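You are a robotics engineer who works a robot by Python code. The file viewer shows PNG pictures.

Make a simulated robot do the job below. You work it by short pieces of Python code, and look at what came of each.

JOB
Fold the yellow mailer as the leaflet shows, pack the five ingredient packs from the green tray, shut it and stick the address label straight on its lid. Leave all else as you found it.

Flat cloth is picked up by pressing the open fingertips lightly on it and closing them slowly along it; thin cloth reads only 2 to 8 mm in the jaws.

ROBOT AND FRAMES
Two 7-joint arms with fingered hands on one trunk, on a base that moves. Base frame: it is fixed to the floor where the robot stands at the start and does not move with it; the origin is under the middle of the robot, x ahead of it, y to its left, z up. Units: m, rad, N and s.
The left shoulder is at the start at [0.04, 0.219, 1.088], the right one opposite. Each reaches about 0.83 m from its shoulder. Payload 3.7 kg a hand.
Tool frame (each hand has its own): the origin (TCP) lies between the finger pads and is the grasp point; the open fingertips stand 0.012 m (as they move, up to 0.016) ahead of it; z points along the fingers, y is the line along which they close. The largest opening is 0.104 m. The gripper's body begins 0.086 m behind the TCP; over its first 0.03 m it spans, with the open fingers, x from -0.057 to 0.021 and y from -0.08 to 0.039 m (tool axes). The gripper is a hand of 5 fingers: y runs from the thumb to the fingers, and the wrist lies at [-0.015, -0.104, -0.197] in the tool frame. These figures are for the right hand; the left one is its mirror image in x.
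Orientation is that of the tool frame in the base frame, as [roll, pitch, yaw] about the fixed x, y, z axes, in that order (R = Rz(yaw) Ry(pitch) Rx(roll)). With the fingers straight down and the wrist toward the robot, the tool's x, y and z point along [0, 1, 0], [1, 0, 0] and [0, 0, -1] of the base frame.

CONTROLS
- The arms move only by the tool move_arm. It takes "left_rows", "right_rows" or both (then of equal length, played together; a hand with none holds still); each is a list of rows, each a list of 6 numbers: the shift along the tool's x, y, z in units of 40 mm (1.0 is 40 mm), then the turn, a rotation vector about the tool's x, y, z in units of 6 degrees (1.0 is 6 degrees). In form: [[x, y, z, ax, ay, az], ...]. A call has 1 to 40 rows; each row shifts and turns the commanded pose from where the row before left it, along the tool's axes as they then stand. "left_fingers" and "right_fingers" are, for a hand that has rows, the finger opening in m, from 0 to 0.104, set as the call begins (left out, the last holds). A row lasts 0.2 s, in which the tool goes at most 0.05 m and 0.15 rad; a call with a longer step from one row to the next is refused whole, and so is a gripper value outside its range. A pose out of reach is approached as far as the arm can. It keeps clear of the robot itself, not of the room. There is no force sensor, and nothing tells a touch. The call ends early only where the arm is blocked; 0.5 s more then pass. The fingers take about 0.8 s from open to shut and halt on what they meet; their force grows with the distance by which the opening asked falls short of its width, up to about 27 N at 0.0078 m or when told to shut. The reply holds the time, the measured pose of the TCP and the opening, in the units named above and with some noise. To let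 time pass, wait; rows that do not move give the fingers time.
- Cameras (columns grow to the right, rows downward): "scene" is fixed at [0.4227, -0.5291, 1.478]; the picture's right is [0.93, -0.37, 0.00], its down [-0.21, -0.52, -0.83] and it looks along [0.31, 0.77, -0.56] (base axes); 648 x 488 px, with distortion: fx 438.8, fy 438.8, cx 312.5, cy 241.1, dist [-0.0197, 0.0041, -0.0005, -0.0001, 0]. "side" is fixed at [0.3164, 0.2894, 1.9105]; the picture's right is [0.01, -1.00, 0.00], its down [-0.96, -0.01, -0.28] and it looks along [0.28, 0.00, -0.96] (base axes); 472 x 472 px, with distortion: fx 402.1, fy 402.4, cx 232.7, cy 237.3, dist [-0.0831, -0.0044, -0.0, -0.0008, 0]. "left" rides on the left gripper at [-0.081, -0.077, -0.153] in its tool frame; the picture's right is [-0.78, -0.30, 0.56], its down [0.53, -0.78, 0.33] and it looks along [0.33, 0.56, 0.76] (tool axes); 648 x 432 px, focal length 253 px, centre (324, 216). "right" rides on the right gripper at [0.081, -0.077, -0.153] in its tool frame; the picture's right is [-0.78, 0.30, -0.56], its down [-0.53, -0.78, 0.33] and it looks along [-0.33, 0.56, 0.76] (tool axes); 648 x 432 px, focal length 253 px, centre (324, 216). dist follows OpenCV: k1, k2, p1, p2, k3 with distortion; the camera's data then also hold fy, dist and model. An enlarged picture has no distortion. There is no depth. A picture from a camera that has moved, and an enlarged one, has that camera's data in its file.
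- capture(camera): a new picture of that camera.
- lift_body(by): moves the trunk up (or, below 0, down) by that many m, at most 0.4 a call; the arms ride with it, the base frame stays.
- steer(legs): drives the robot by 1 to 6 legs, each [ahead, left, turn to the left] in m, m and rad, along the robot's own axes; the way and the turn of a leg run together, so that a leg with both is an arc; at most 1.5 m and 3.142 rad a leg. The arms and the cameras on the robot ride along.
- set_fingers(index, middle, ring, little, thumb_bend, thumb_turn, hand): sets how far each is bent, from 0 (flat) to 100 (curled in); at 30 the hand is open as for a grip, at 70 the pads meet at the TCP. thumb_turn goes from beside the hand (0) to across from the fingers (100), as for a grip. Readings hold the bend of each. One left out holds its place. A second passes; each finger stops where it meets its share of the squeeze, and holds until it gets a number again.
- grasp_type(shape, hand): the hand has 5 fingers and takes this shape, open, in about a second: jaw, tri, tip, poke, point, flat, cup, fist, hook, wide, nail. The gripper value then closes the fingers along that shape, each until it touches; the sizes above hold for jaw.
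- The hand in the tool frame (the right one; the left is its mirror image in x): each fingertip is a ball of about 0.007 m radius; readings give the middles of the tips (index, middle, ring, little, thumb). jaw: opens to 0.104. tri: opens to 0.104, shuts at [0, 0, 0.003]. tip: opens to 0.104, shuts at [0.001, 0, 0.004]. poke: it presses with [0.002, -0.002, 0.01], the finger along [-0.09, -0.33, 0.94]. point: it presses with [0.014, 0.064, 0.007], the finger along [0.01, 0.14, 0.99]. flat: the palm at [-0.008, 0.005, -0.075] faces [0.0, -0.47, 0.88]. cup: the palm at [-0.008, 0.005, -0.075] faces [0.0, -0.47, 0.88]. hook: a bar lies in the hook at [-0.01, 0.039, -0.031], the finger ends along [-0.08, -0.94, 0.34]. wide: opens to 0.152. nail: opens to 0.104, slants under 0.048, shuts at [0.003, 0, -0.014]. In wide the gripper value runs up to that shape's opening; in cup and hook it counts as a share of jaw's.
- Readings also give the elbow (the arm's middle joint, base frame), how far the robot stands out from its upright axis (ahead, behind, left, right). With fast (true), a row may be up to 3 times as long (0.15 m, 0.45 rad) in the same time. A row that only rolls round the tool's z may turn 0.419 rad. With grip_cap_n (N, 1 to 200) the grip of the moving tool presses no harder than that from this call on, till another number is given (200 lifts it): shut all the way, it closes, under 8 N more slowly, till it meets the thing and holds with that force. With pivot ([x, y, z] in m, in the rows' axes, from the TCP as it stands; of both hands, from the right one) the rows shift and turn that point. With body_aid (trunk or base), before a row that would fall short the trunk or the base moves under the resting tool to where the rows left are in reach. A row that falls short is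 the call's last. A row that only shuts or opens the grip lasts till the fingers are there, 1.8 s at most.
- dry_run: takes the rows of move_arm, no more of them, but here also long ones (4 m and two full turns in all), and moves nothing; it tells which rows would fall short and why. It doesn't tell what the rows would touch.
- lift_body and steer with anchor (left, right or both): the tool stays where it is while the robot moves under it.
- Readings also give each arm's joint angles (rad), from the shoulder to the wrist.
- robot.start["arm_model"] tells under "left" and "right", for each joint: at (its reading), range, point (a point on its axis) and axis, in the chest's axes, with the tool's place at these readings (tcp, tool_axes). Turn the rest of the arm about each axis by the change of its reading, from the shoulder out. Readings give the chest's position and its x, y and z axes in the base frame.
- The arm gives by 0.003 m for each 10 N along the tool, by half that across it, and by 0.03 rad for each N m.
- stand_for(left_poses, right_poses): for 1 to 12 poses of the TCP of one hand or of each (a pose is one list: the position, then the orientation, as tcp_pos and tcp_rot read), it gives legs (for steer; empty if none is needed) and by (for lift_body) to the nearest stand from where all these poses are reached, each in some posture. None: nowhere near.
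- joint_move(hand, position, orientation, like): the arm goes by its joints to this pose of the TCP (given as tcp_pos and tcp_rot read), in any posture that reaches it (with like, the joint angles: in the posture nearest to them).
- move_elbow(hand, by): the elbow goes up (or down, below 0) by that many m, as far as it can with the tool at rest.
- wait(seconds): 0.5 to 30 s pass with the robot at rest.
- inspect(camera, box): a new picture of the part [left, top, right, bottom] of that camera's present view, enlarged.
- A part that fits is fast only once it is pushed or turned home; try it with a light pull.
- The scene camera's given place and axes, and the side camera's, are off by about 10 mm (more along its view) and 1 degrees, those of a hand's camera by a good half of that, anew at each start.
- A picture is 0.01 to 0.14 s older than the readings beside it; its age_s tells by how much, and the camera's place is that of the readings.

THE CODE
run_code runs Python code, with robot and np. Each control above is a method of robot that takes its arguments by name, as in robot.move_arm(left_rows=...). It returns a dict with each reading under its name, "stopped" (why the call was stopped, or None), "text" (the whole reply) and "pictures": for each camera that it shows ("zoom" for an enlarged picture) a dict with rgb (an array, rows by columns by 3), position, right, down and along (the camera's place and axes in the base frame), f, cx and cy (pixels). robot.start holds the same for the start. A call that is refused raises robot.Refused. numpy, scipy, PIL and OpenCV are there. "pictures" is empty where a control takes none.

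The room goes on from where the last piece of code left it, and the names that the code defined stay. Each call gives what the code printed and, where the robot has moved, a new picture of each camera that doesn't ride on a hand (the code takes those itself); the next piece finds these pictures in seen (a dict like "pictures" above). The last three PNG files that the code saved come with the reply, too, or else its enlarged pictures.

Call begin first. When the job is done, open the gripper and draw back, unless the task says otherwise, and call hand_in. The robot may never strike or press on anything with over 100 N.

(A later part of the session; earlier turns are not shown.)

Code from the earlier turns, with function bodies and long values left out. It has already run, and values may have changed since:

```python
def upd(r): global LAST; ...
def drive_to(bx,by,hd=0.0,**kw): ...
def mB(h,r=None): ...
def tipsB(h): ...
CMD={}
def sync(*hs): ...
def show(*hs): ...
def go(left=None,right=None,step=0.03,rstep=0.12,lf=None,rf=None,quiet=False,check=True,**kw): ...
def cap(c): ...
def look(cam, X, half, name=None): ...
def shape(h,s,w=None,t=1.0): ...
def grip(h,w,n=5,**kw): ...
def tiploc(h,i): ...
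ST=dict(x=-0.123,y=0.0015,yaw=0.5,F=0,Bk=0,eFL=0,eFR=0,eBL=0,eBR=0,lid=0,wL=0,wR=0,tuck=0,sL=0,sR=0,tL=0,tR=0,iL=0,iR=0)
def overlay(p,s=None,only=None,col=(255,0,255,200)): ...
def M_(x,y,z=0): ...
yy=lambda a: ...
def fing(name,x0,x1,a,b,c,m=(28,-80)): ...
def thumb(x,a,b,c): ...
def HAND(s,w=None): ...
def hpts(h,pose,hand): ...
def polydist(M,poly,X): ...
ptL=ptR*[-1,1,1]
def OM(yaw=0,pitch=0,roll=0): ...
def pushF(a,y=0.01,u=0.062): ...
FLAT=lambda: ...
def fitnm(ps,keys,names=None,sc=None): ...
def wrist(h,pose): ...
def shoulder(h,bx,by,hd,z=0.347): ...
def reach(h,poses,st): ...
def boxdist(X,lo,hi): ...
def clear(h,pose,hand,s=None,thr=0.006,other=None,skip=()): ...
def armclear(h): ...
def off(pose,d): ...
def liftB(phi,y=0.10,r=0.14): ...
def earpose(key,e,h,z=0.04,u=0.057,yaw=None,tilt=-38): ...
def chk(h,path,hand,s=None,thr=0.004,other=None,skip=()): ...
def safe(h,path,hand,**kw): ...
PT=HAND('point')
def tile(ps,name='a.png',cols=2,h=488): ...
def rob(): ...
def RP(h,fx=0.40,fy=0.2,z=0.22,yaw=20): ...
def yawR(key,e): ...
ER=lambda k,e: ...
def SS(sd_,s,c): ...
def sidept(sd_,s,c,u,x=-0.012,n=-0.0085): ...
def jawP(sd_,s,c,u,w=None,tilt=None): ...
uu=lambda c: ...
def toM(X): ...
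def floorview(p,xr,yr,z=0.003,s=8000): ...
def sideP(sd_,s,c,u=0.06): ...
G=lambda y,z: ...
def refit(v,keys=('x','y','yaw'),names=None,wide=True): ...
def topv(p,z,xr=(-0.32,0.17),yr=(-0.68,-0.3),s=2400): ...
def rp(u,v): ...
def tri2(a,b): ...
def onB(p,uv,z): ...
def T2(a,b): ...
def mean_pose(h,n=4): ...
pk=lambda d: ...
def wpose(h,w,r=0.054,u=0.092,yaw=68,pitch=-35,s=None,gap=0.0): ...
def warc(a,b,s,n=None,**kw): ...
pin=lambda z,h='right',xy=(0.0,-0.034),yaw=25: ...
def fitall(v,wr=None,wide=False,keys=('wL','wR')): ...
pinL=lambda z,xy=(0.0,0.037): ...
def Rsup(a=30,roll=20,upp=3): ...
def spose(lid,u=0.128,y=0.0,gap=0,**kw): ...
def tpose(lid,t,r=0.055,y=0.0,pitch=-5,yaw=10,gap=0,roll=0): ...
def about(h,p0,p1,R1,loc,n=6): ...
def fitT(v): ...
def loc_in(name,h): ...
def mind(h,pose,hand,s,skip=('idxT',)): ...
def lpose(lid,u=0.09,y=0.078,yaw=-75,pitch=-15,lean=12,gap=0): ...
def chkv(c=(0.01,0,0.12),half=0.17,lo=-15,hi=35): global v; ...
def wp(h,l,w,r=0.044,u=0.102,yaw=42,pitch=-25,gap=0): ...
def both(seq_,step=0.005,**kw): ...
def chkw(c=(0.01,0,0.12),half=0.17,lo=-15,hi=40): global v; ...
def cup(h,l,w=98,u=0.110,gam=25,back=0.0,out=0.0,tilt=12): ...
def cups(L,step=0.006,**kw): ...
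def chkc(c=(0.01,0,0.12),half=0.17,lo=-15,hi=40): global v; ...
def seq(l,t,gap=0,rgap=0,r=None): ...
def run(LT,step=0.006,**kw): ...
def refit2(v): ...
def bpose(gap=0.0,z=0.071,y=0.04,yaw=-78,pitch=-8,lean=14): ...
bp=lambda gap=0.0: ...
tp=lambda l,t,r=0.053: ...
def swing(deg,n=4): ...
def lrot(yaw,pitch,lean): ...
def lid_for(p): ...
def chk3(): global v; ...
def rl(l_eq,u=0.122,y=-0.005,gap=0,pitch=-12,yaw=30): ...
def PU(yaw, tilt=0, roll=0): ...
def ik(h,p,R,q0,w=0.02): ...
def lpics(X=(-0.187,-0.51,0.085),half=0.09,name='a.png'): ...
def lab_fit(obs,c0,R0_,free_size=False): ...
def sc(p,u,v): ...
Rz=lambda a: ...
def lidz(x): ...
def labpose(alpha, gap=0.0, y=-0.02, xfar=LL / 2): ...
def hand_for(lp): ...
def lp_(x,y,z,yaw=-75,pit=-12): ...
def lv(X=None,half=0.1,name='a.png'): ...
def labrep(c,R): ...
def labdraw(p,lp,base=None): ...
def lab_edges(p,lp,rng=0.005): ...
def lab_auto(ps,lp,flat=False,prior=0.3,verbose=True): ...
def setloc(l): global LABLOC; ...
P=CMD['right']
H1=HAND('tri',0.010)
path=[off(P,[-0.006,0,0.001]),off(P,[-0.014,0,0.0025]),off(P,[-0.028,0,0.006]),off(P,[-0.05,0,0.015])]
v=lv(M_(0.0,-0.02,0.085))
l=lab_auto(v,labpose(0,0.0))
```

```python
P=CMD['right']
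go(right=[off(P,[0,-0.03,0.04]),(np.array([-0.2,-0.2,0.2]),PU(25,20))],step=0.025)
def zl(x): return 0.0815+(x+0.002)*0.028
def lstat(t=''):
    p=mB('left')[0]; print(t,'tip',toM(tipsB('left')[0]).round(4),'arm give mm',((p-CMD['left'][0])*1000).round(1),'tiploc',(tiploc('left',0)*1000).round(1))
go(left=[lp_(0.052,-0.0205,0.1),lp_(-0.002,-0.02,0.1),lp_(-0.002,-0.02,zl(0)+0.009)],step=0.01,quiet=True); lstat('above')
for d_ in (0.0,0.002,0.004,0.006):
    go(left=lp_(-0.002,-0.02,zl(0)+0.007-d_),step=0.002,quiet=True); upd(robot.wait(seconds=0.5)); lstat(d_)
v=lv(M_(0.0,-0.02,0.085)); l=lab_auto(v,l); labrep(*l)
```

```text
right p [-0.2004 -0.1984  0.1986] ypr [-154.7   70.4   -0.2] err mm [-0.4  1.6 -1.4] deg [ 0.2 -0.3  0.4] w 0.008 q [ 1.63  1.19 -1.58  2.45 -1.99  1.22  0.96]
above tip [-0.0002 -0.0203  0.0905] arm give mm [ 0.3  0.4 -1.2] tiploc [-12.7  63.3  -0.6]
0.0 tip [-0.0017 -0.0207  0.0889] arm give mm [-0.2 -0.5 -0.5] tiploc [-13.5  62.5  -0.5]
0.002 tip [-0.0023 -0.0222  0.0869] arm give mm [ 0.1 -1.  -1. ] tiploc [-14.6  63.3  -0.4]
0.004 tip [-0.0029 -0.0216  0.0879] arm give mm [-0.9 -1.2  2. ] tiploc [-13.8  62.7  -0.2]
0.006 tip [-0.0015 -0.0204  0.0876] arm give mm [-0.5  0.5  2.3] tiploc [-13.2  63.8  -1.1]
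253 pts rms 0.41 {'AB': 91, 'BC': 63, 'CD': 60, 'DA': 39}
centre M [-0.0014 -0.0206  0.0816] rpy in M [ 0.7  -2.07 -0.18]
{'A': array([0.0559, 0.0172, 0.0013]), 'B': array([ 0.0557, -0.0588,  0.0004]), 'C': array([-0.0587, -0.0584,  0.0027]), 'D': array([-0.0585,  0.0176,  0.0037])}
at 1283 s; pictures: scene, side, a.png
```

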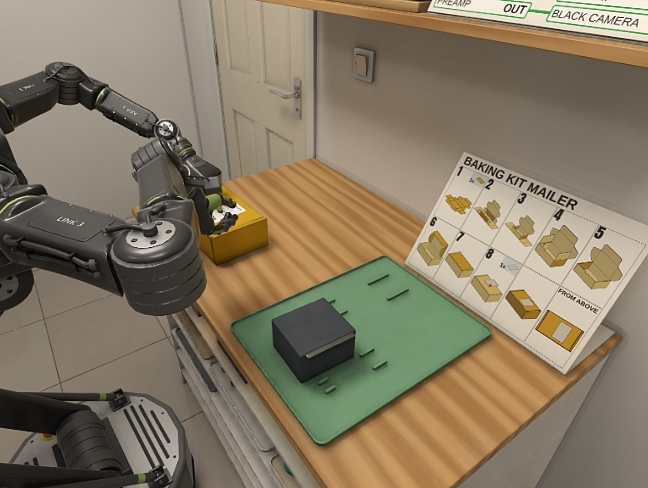

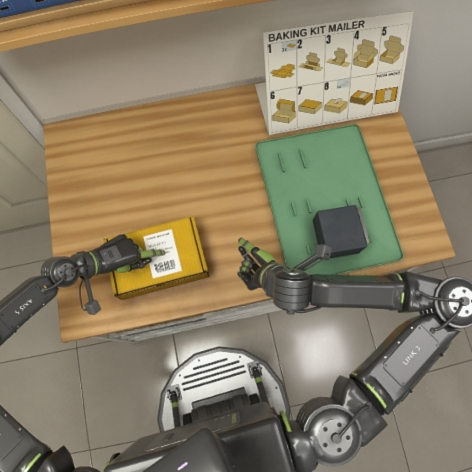

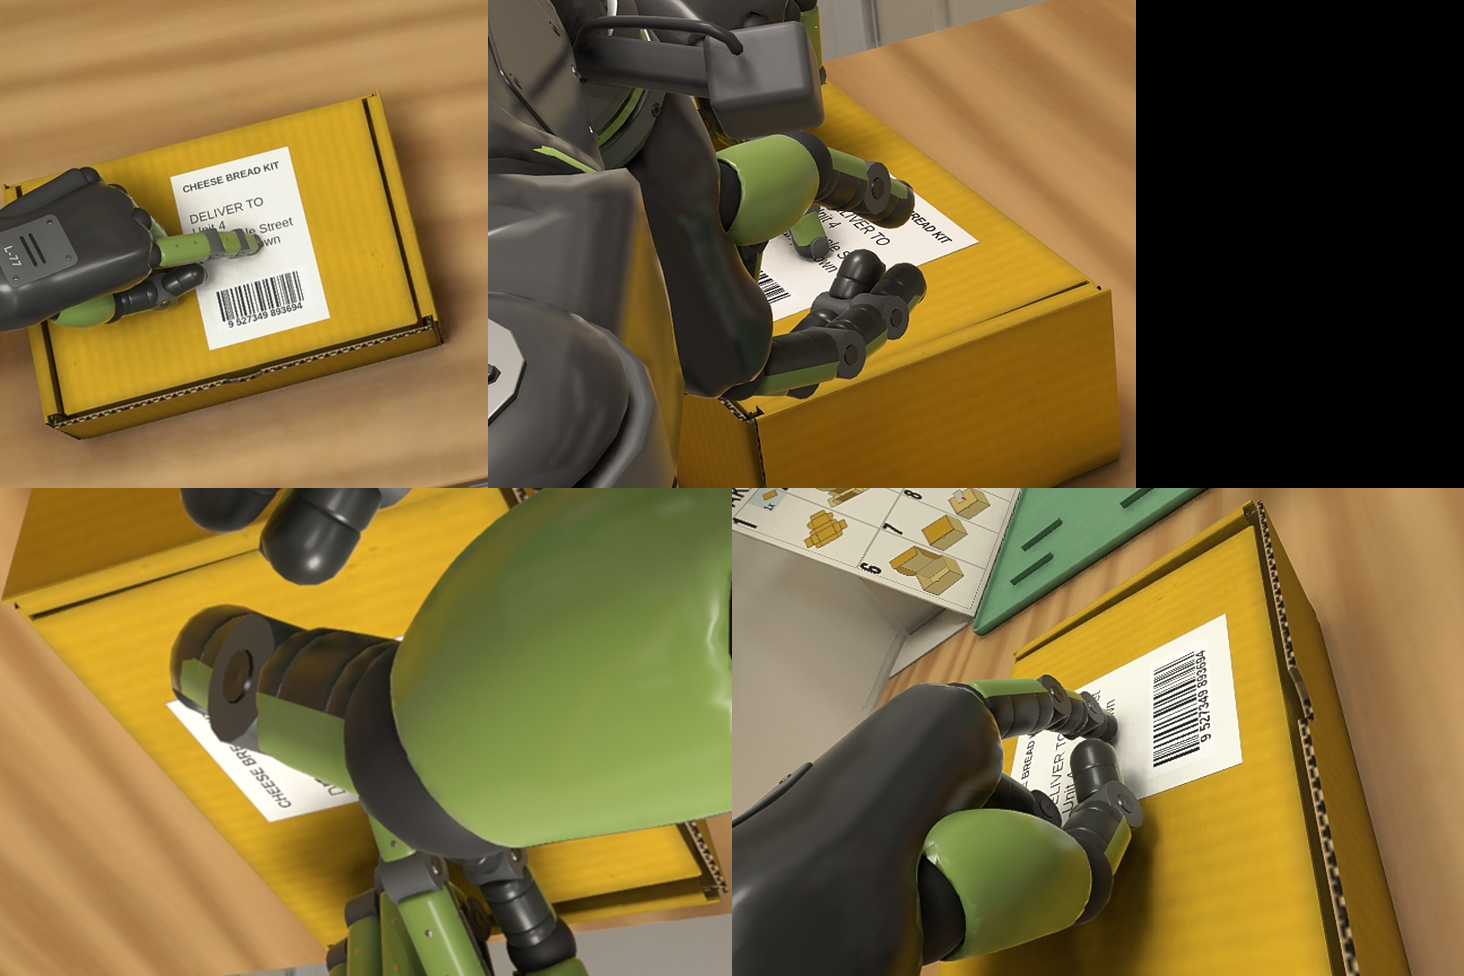

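```python
def press(x,y,over=0.005,hold=0.6):
    cur=toM(CMD['left'][0]+CMD['left'][1]@ptL)
    z=zl(x)+0.0065
    P=lp_(x,y,z-over); c=clear('left',P,PT,thr=0.003,skip=('idxT','idx2'))
    if c: print('near',c)
    go(left=[lp_(cur[0],cur[1],0.099),lp_(x,y,0.099),lp_(x,y,z+0.002)],step=0.012,quiet=True)
    go(left=P,step=0.0025,quiet=True); upd(robot.wait(seconds=hold)); lstat((x,y))
for x,y in [(0.045,-0.02),(0.045,-0.047),(0.045,0.007),(-0.002,0.007),(-0.002,-0.047),(-0.047,-0.047),(-0.047,-0.02),(-0.047,0.007)]:
    press(x,y)
go(left=[lp_(-0.047,0.007,0.11),lp_(-0.02,0.08,0.15)],step=0.015,quiet=True)
go(right=(np.array([-0.13,-0.25,0.22]),PU(50,25)),step=0.025)
v=lv(M_(0.0,-0.02,0.085)); l=lab_auto(v,l); labrep(*l)
```

```text
(0.045, -0.02) tip [ 0.0461 -0.0209  0.0879] arm give mm [-0.1  0.3  1. ] tiploc [-13.3  63.9  -1. ]
(0.045, -0.047) tip [ 0.0459 -0.049   0.0893] arm give mm [ 1.4 -2.   2.4] tiploc [-14.4  62.3  -1.7]
(0.045, 0.007) tip [0.0452 0.0056 0.0884] arm give mm [-0.3  0.2  2.8] tiploc [-13.8  63.9  -0.1]
(-0.002, 0.007) tip [-0.0023  0.0057  0.0882] arm give mm [-0.4 -0.1  2.9] tiploc [-14.   63.7  -1. ]
(-0.002, -0.047) tip [-0.0013 -0.0496  0.0875] arm give mm [ 0.6 -0.8  1.8] tiploc [-14.3  64.3  -1.1]
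(-0.047, -0.047) tip [-0.0463 -0.0483  0.0851] arm give mm [1.2 0.2 1.7] tiploc [-14.7  63.6  -0.3]
(-0.047, -0.02) tip [-0.0464 -0.0203  0.0858] arm give mm [0.1 0.4 2.7] tiploc [-13.7  63.1   0. ]
(-0.047, 0.007) tip [-0.0471  0.0039  0.0869] arm give mm [ 0.2 -1.   3.2] tiploc [-14.7  64.3  -0.2]
right p [-0.1305 -0.2513  0.2197] ypr [-130.    65.4   -0.4] err mm [-0.5 -1.3 -0.3] deg [ 0.4 -0.1  0.4] w 0.008 q [ 1.65  1.24 -1.52  1.95 -1.45  1.18 -0.11]
282 pts rms 0.77 {'AB': 69, 'BC': 73, 'CD': 60, 'DA': 80}
centre M [-0.0026 -0.0206  0.083 ] rpy in M [ 1.45 -2.22 -0.19]
{'A': array([0.0547, 0.0172, 0.0034]), 'B': array([ 0.0546, -0.0588,  0.0015]), 'C': array([-0.0598, -0.0584,  0.0036]), 'D': array([-0.0597,  0.0176,  0.0055])}
at 1314 s; pictures: scene, side, a.png
```

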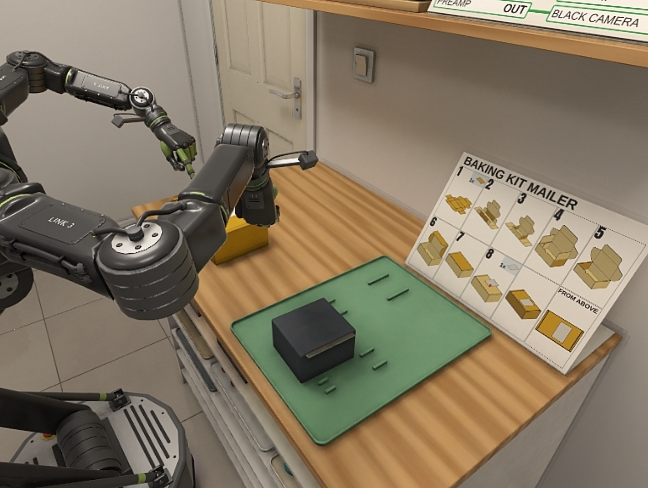

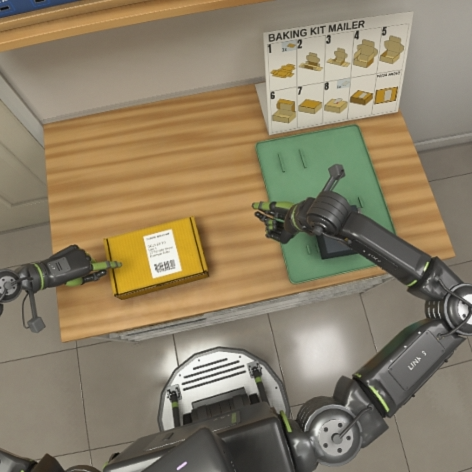

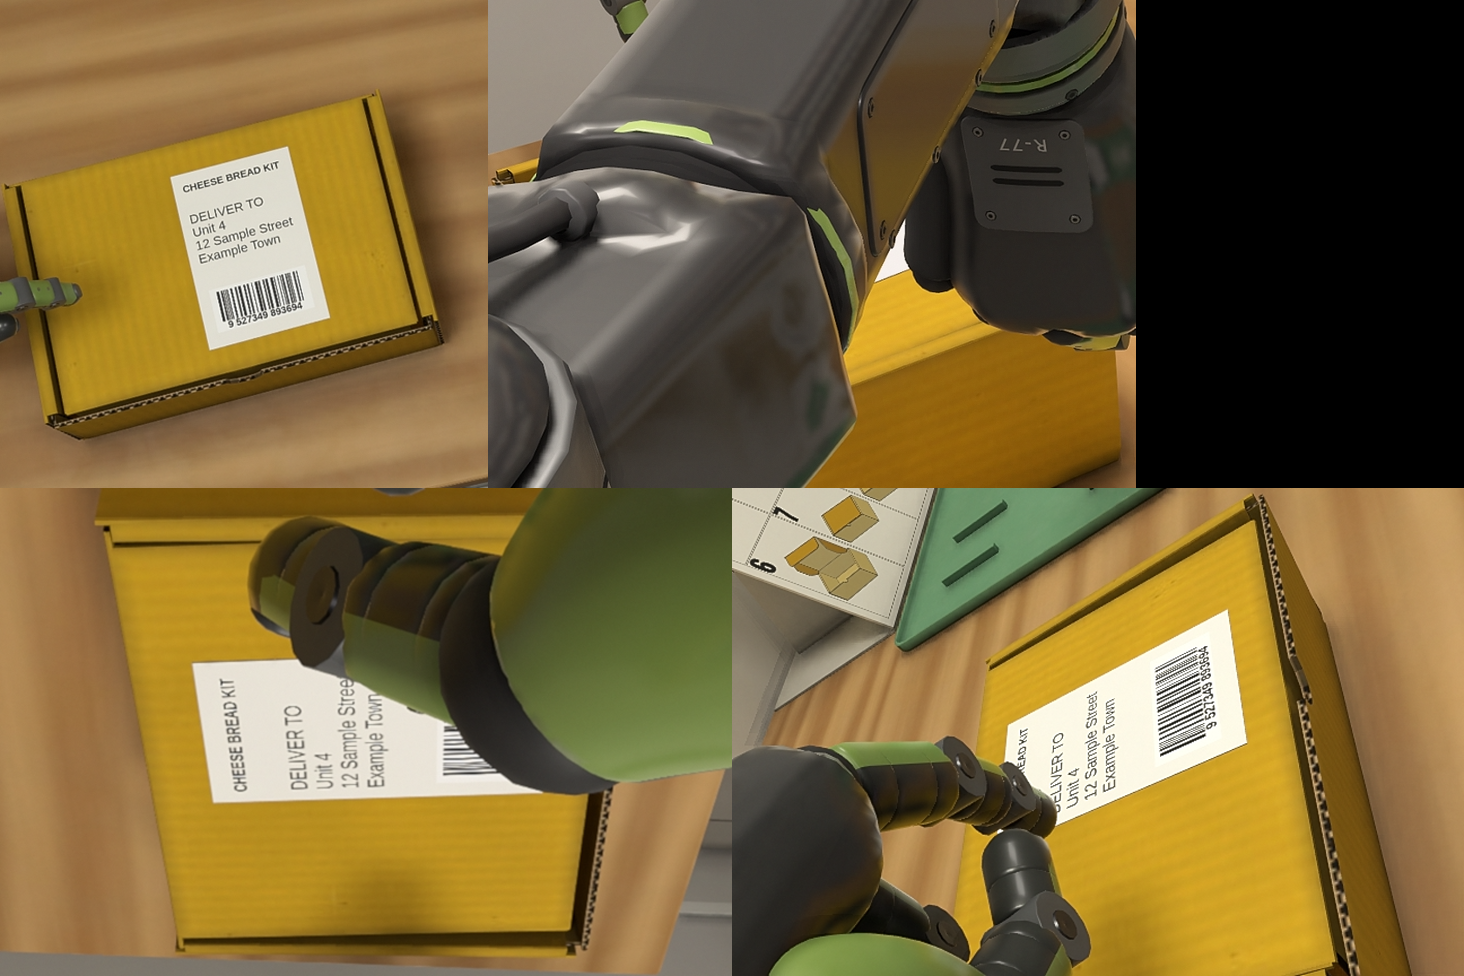

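```python
z0=look('side',M_(0,-0.02,0.082),0.1)
l0=lab_auto([z0],l,flat=True)
go(left=[lp_(-0.002,0.02,0.12),lp_(-0.002,-0.02,0.099)],step=0.015,quiet=True)
press(-0.002,-0.02,over=0.0075,hold=2.0)
z=zl(0)+0.0065
go(left=[lp_(-0.002,-0.02,0.099),lp_(-0.035,-0.02,0.099),lp_(-0.035,-0.02,zl(-0.035)+0.0065-0.0015)],step=0.006,quiet=True); lstat('rub start')
go(left=lp_(-0.035,-0.012,zl(-0.035)+0.0065-0.0015),step=0.002,quiet=True); lstat('rub end')
go(left=[lp_(-0.035,-0.012,0.11),lp_(-0.02,0.1,0.16)],step=0.015,quiet=True)
z1=look('side',M_(0,-0.02,0.082),0.1)
l1=lab_auto([z1],l,flat=True); labrep(*l0); labrep(*l1)
df=np.clip(np.abs(z1['rgb'].astype(int)-z0['rgb'].astype(int))*3,0,255).astype(np.uint8)
tile([z0,z1,{'rgb':df}],'a.png',cols=3)
```

```text
120 pts rms 0.27 {'AB': 30, 'BC': 30, 'CD': 30, 'DA': 30}
(-0.002, -0.02) tip [-0.0008 -0.022   0.0859] arm give mm [ 1.1 -1.1  3.8] tiploc [-13.9  63.2   0.2]
rub start tip [-0.0351 -0.0207  0.085 ] arm give mm [-0.5  0.4 -1. ] tiploc [-13.9  63.2   0.2]
rub end tip [-0.035  -0.0126  0.0869] arm give mm [-0.6  0.4 -0.8] tiploc [-13.8  63.6  -1.3]
120 pts rms 0.27 {'AB': 30, 'BC': 30, 'CD': 30, 'DA': 30}
centre M [-0.0019 -0.021   0.0831] rpy in M [ 1.46 -2.22 -0.21]
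{'A': array([0.0554, 0.0168, 0.0034]), 'B': array([ 0.0552, -0.0592,  0.0015]), 'C': array([-0.0592, -0.0588,  0.0036]), 'D': array([-0.059 ,  0.0172,  0.0055])}
centre M [-0.0019 -0.021   0.0831] rpy in M [ 1.46 -2.22 -0.21]
{'A': array([0.0554, 0.0167, 0.0034]), 'B': array([ 0.0552, -0.0592,  0.0015]), 'C': array([-0.0592, -0.0588,  0.0036]), 'D': array([-0.059 ,  0.0172,  0.0055])}
at 1327 s; pictures: scene, side, a.png
```

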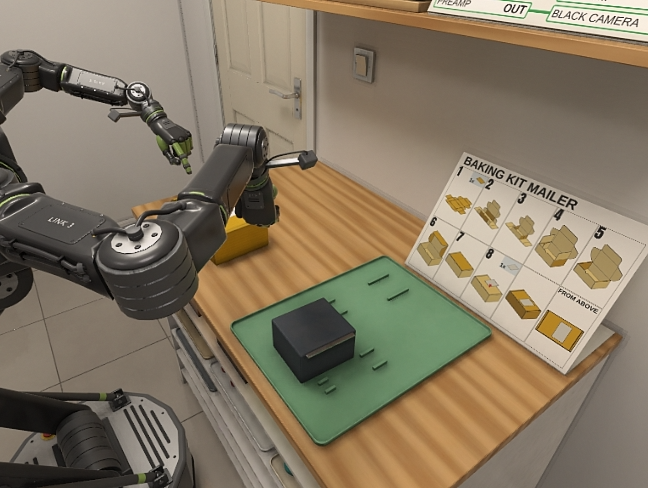

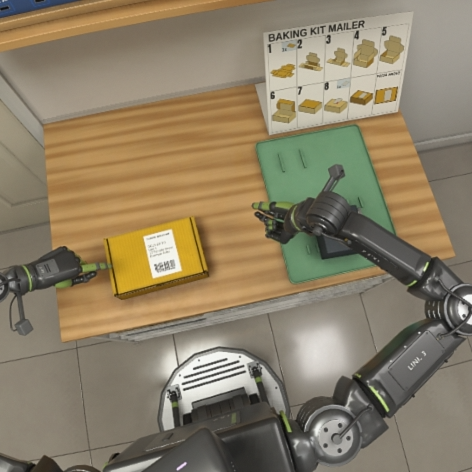

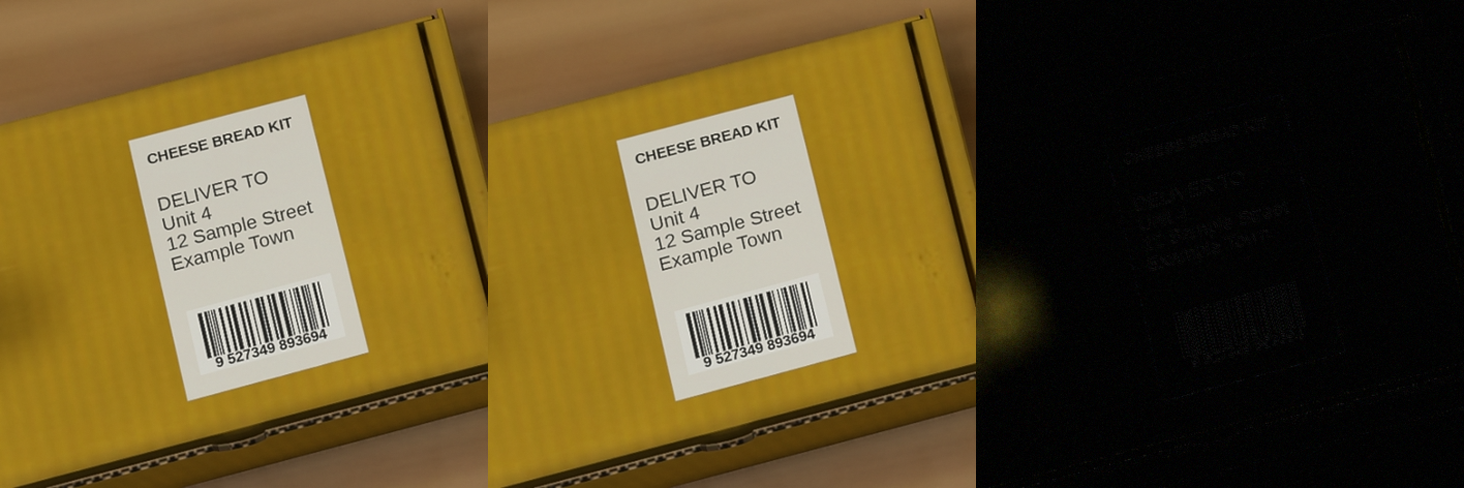

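```python
zz=lambda x,o:zl(x)+0.0065-o
go(left=[lp_(-0.035,0.02,0.12),lp_(-0.035,-0.02,0.099)],step=0.015,quiet=True)
go(left=lp_(-0.035,-0.02,zz(-0.035,0.004)),step=0.003,quiet=True); upd(robot.wait(seconds=0.5)); lstat('start')
go(left=lp_(-0.01,-0.02,zz(-0.01,0.004)),step=0.003,quiet=True); lstat('end')
go(left=[lp_(-0.01,-0.02,0.11),lp_(-0.02,0.1,0.16)],step=0.015,quiet=True)
z2=look('side',M_(0,-0.02,0.082),0.1)
l2=lab_auto([z2],l1,flat=True); labrep(*l2)
df=np.clip(np.abs(z2['rgb'].astype(int)-z1['rgb'].astype(int))*3,0,255).astype(np.uint8)
tile([z1,z2,{'rgb':df}],'a.png',cols=3)
```

```text
start tip [-0.0342 -0.0215  0.0857] arm give mm [-0.   0.5  0.9] tiploc [-13.6  64.4  -0.1]
end tip [-0.0111 -0.0222  0.0862] arm give mm [-1.7 -2.2  1.4] tiploc [-12.9  62.6   0.2]
120 pts rms 0.3 {'AB': 30, 'BC': 30, 'CD': 30, 'DA': 30}
centre M [ 0.0071 -0.0199  0.0834] rpy in M [ 1.39 -2.27  1.58]
{'A': array([0.0632, 0.0196, 0.0033]), 'B': array([ 0.0654, -0.0563,  0.0014]), 'C': array([-0.049 , -0.0595,  0.0034]), 'D': array([-0.0512,  0.0165,  0.0053])}
at 1338 s; pictures: scene, side, a.png
```

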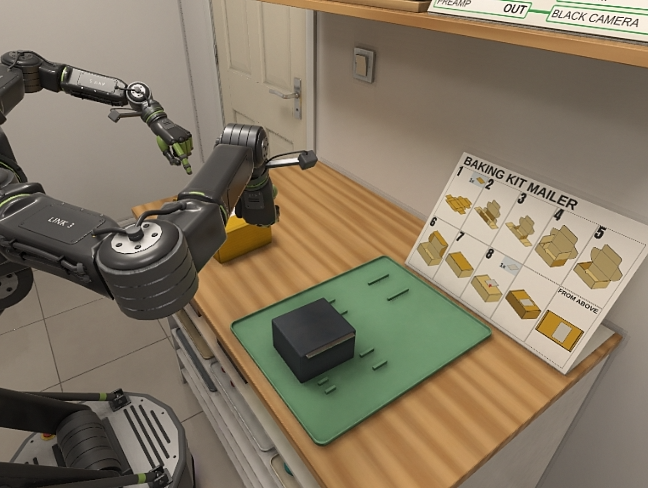

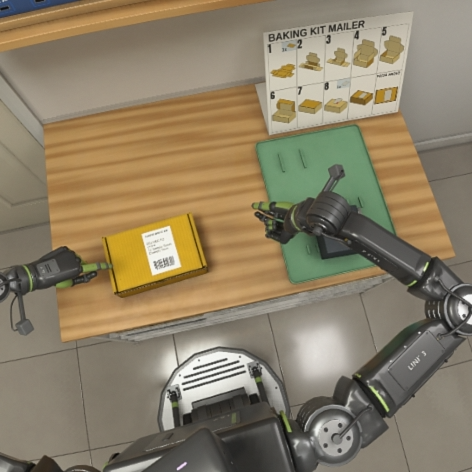

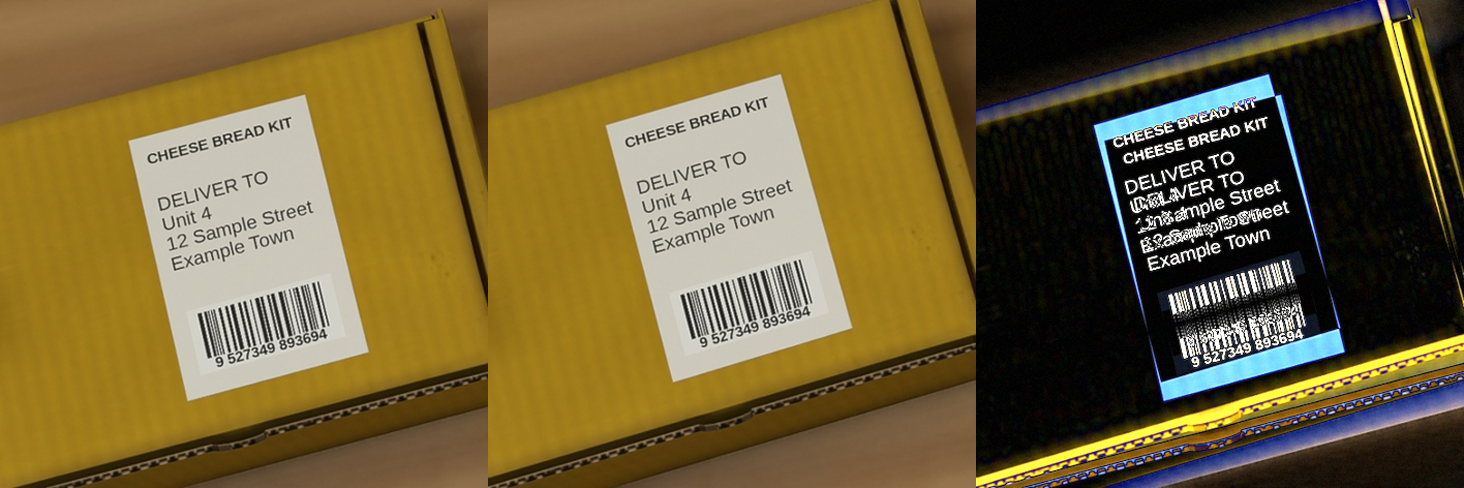

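```python
go(left=(CMD['left'][0]+[-0.03,0,0.08],CMD['left'][1]),right=(CMD['right'][0]+[-0.02,0,0.03],CMD['right'][1]),step=0.025)
vl=look('left',M_(0,0,0.06),0.16)
shape('left','jaw',0.1,t=0); shape('right','jaw',0.1,t=0)
drive_to(-0.9,-0.05,np.radians(3.5)); upd(robot.wait(seconds=2)); sync(); show()
a=look('side',M_(0,0,0.06),0.17); b=look('scene',M_(0,0,0.05),0.12); c=look('left',M_(0,0,0.05),0.13); d=look('right',M_(0,0,0.05),0.13)
ST['x']+=0.008; ST['yaw']+=1.8
refit([a,b],names=['lid','F','sL','sR','tL','tR'],wide=False)
l3=lab_auto([a,b],l2); labrep(*l3)
tile([a,b,vl,c],'a.png'); tile([{'rgb':labdraw(p,l3,overlay(p,only=['lid','F','sL','sR','tL','tR']))} for p in (a,b)],'b.png')
```

```text
left p [-0.2036  0.1827  0.2255] ypr [-72.4 -11.9   0.2] err mm [-0.2  0.  -2.1] deg [ 0.2 -0.2 -0.1] w 0.0 q [ 2.05  1.11 -2.04  1.83 -0.73  0.86  2.21]
right p [-0.1502 -0.2488  0.2497] ypr [-130.    65.2   -0.1] err mm [-0.2  1.2 -0.3] deg [ 0.2 -0.1  0.1] w 0.008 q [ 1.7   1.27 -1.48  2.01 -1.41  1.26 -0.06]
robot at [-0.8952 -0.0456] 3.097334035156034
left p [-0.4576  0.1702  0.2257] ypr [-72.4 -11.8   0.1] err mm [0. 0. 0.] deg [0. 0. 0.] w 0.0966 q [ 2.05  1.11 -2.04  1.83 -0.73  0.86  2.21]
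right p [-0.4024 -0.2624  0.2487] ypr [-130.    65.2   -0.3] err mm [0. 0. 0.] deg [0. 0. 0.] w 0.0954 q [ 1.7   1.27 -1.48  2.01 -1.41  1.26 -0.07]
{'x': -0.1351, 'y': 0.0236, 'yaw': 4.2} 4706
240 pts rms 0.12 {'AB': 60, 'BC': 60, 'CD': 60, 'DA': 60}
centre M [-0.0011 -0.0212  0.0818] rpy in M [ 0.2  -1.55  0.24]
{'A': array([0.056 , 0.0171, 0.0006]), 'B': array([ 0.0563, -0.0589,  0.0003]), 'C': array([-0.0582, -0.0594,  0.0038]), 'D': array([-0.0585,  0.0166,  0.004 ])}
at 1348 s; pictures: scene, side, a.png, b.png
```

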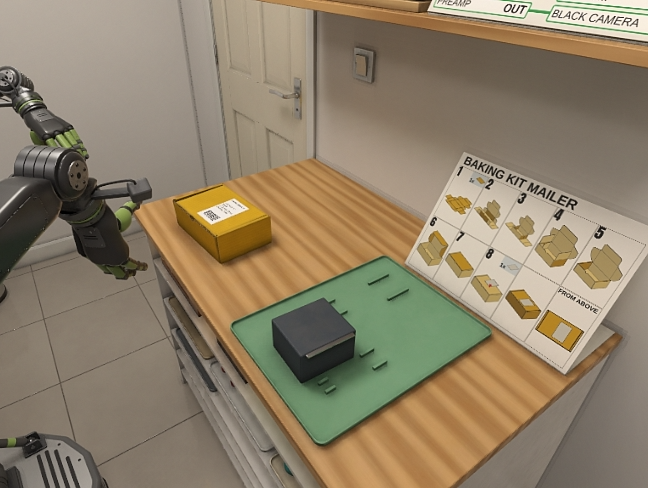

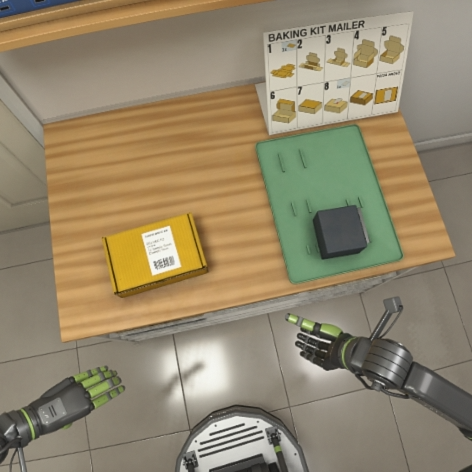

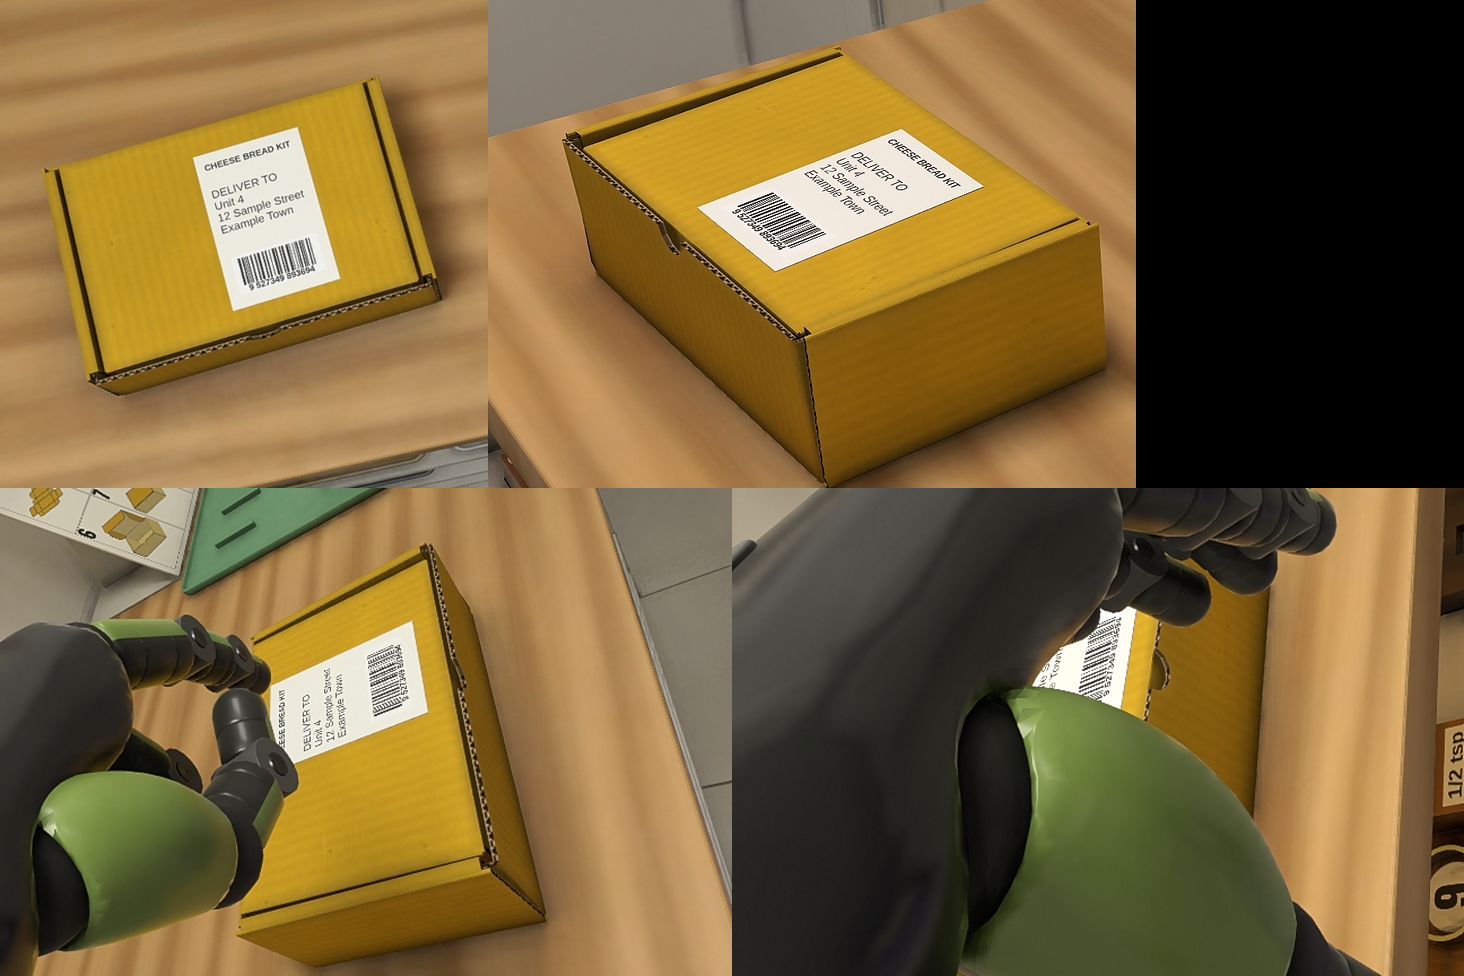

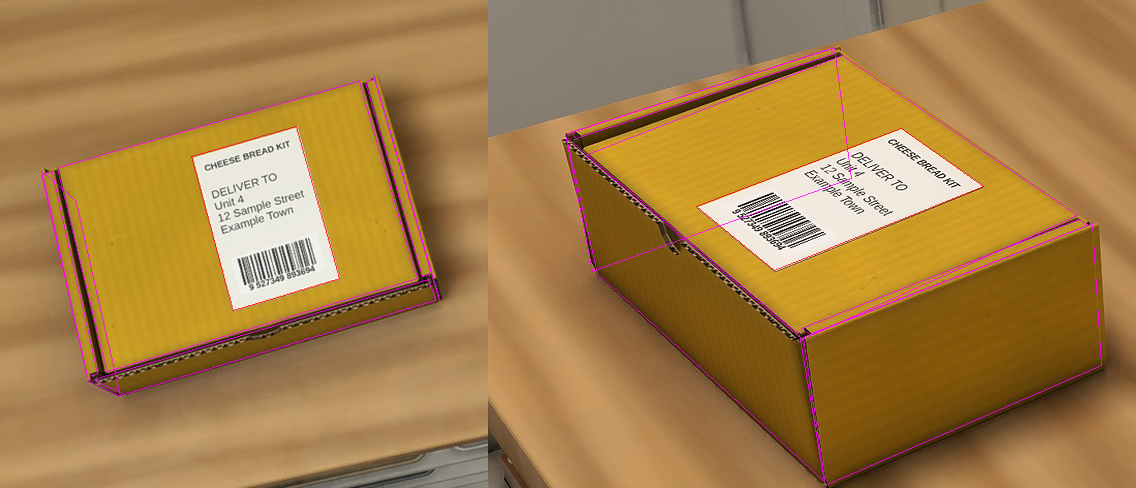

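```python
b0=look('scene',M_(0,0,0.05),0.12)
upd(robot.wait(seconds=30)); upd(robot.wait(seconds=30))
a=look('side',M_(0,0,0.06),0.17); b1=look('scene',M_(0,0,0.05),0.12)
l4=lab_auto([a,b1],l3); labrep(*l4)
dif=lambda p,q,k=3:{'rgb':np.clip(np.abs(p['rgb'].astype(int)-q['rgb'].astype(int))*k,0,255).astype(np.uint8)}
tile([b1,dif(b0,b1)],'a.png')
sp=robot.start['pictures']; s1=cap('scene'); s2=cap('side')
tile([sp['scene'],s1,dif(sp['scene'],s1,2),sp['side'],s2,dif(sp['side'],s2,2)],'b.png',cols=3)
```

```text
240 pts rms 0.11 {'AB': 60, 'BC': 60, 'CD': 60, 'DA': 60}
centre M [-0.0011 -0.0212  0.0817] rpy in M [ 0.2  -1.55  0.25]
{'A': array([0.056 , 0.017 , 0.0006]), 'B': array([ 0.0563, -0.059 ,  0.0003]), 'C': array([-0.0581, -0.0595,  0.0037]), 'D': array([-0.0585,  0.0165,  0.004 ])}
at 1408 s; pictures: scene, side, a.png, b.png
```

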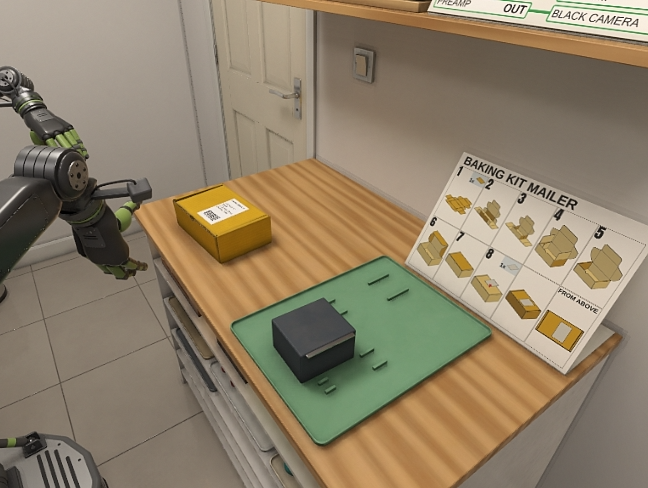

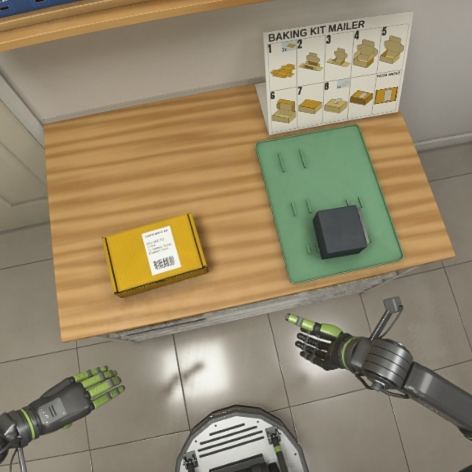

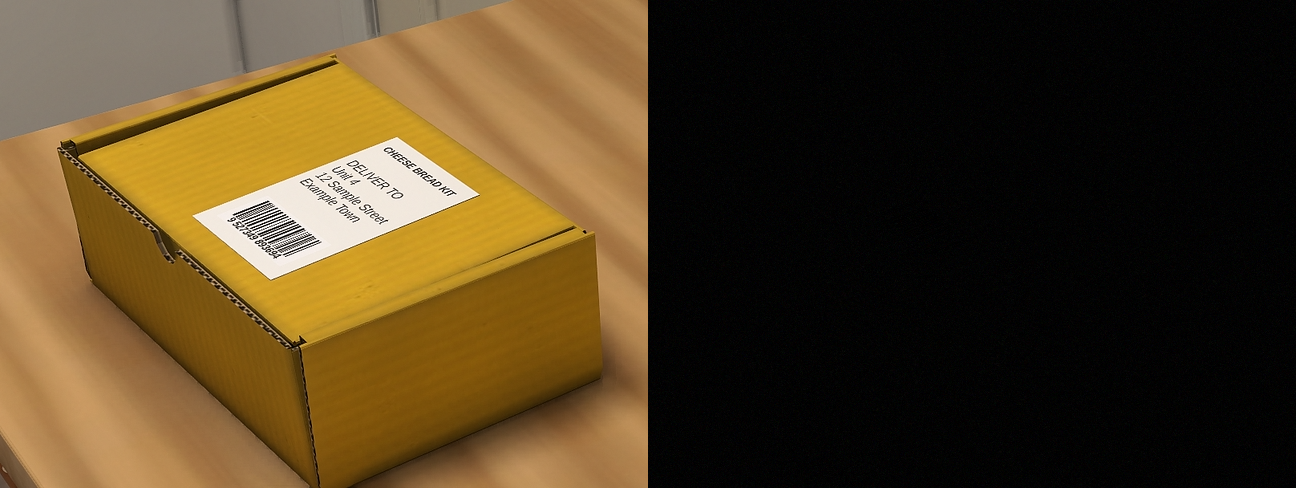

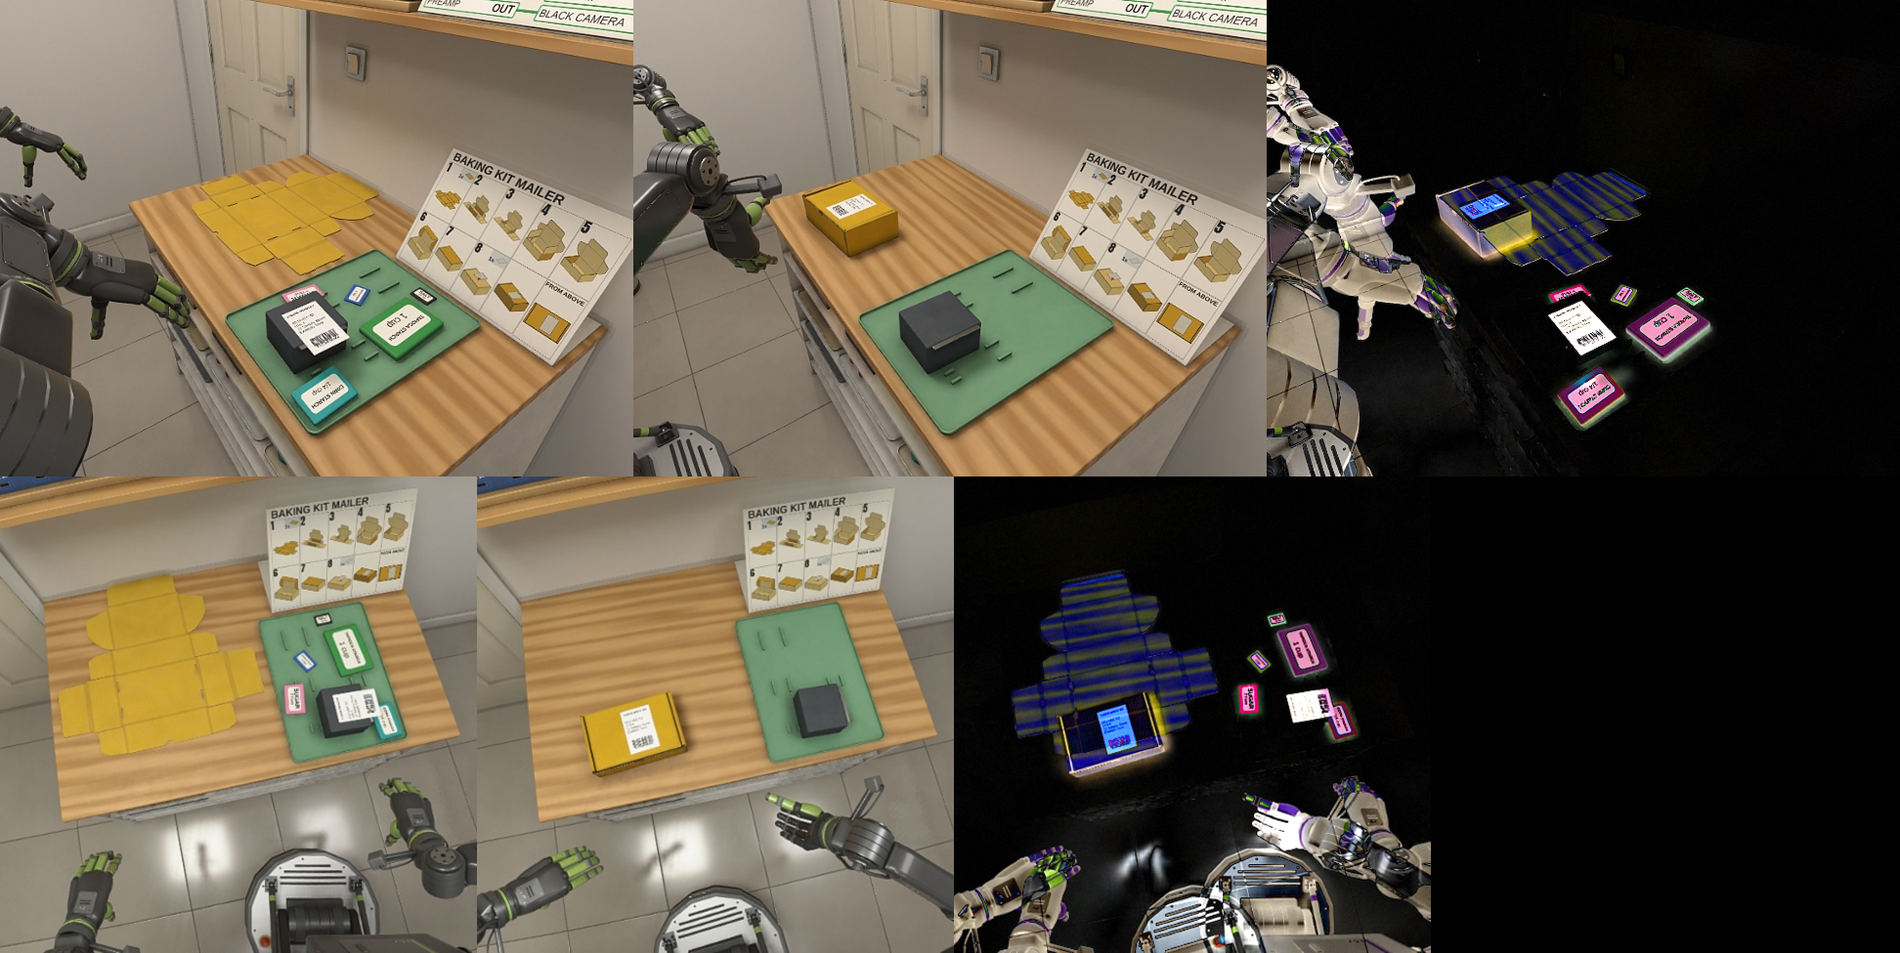

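Request:
hand_in()

```text
Handed in.
```

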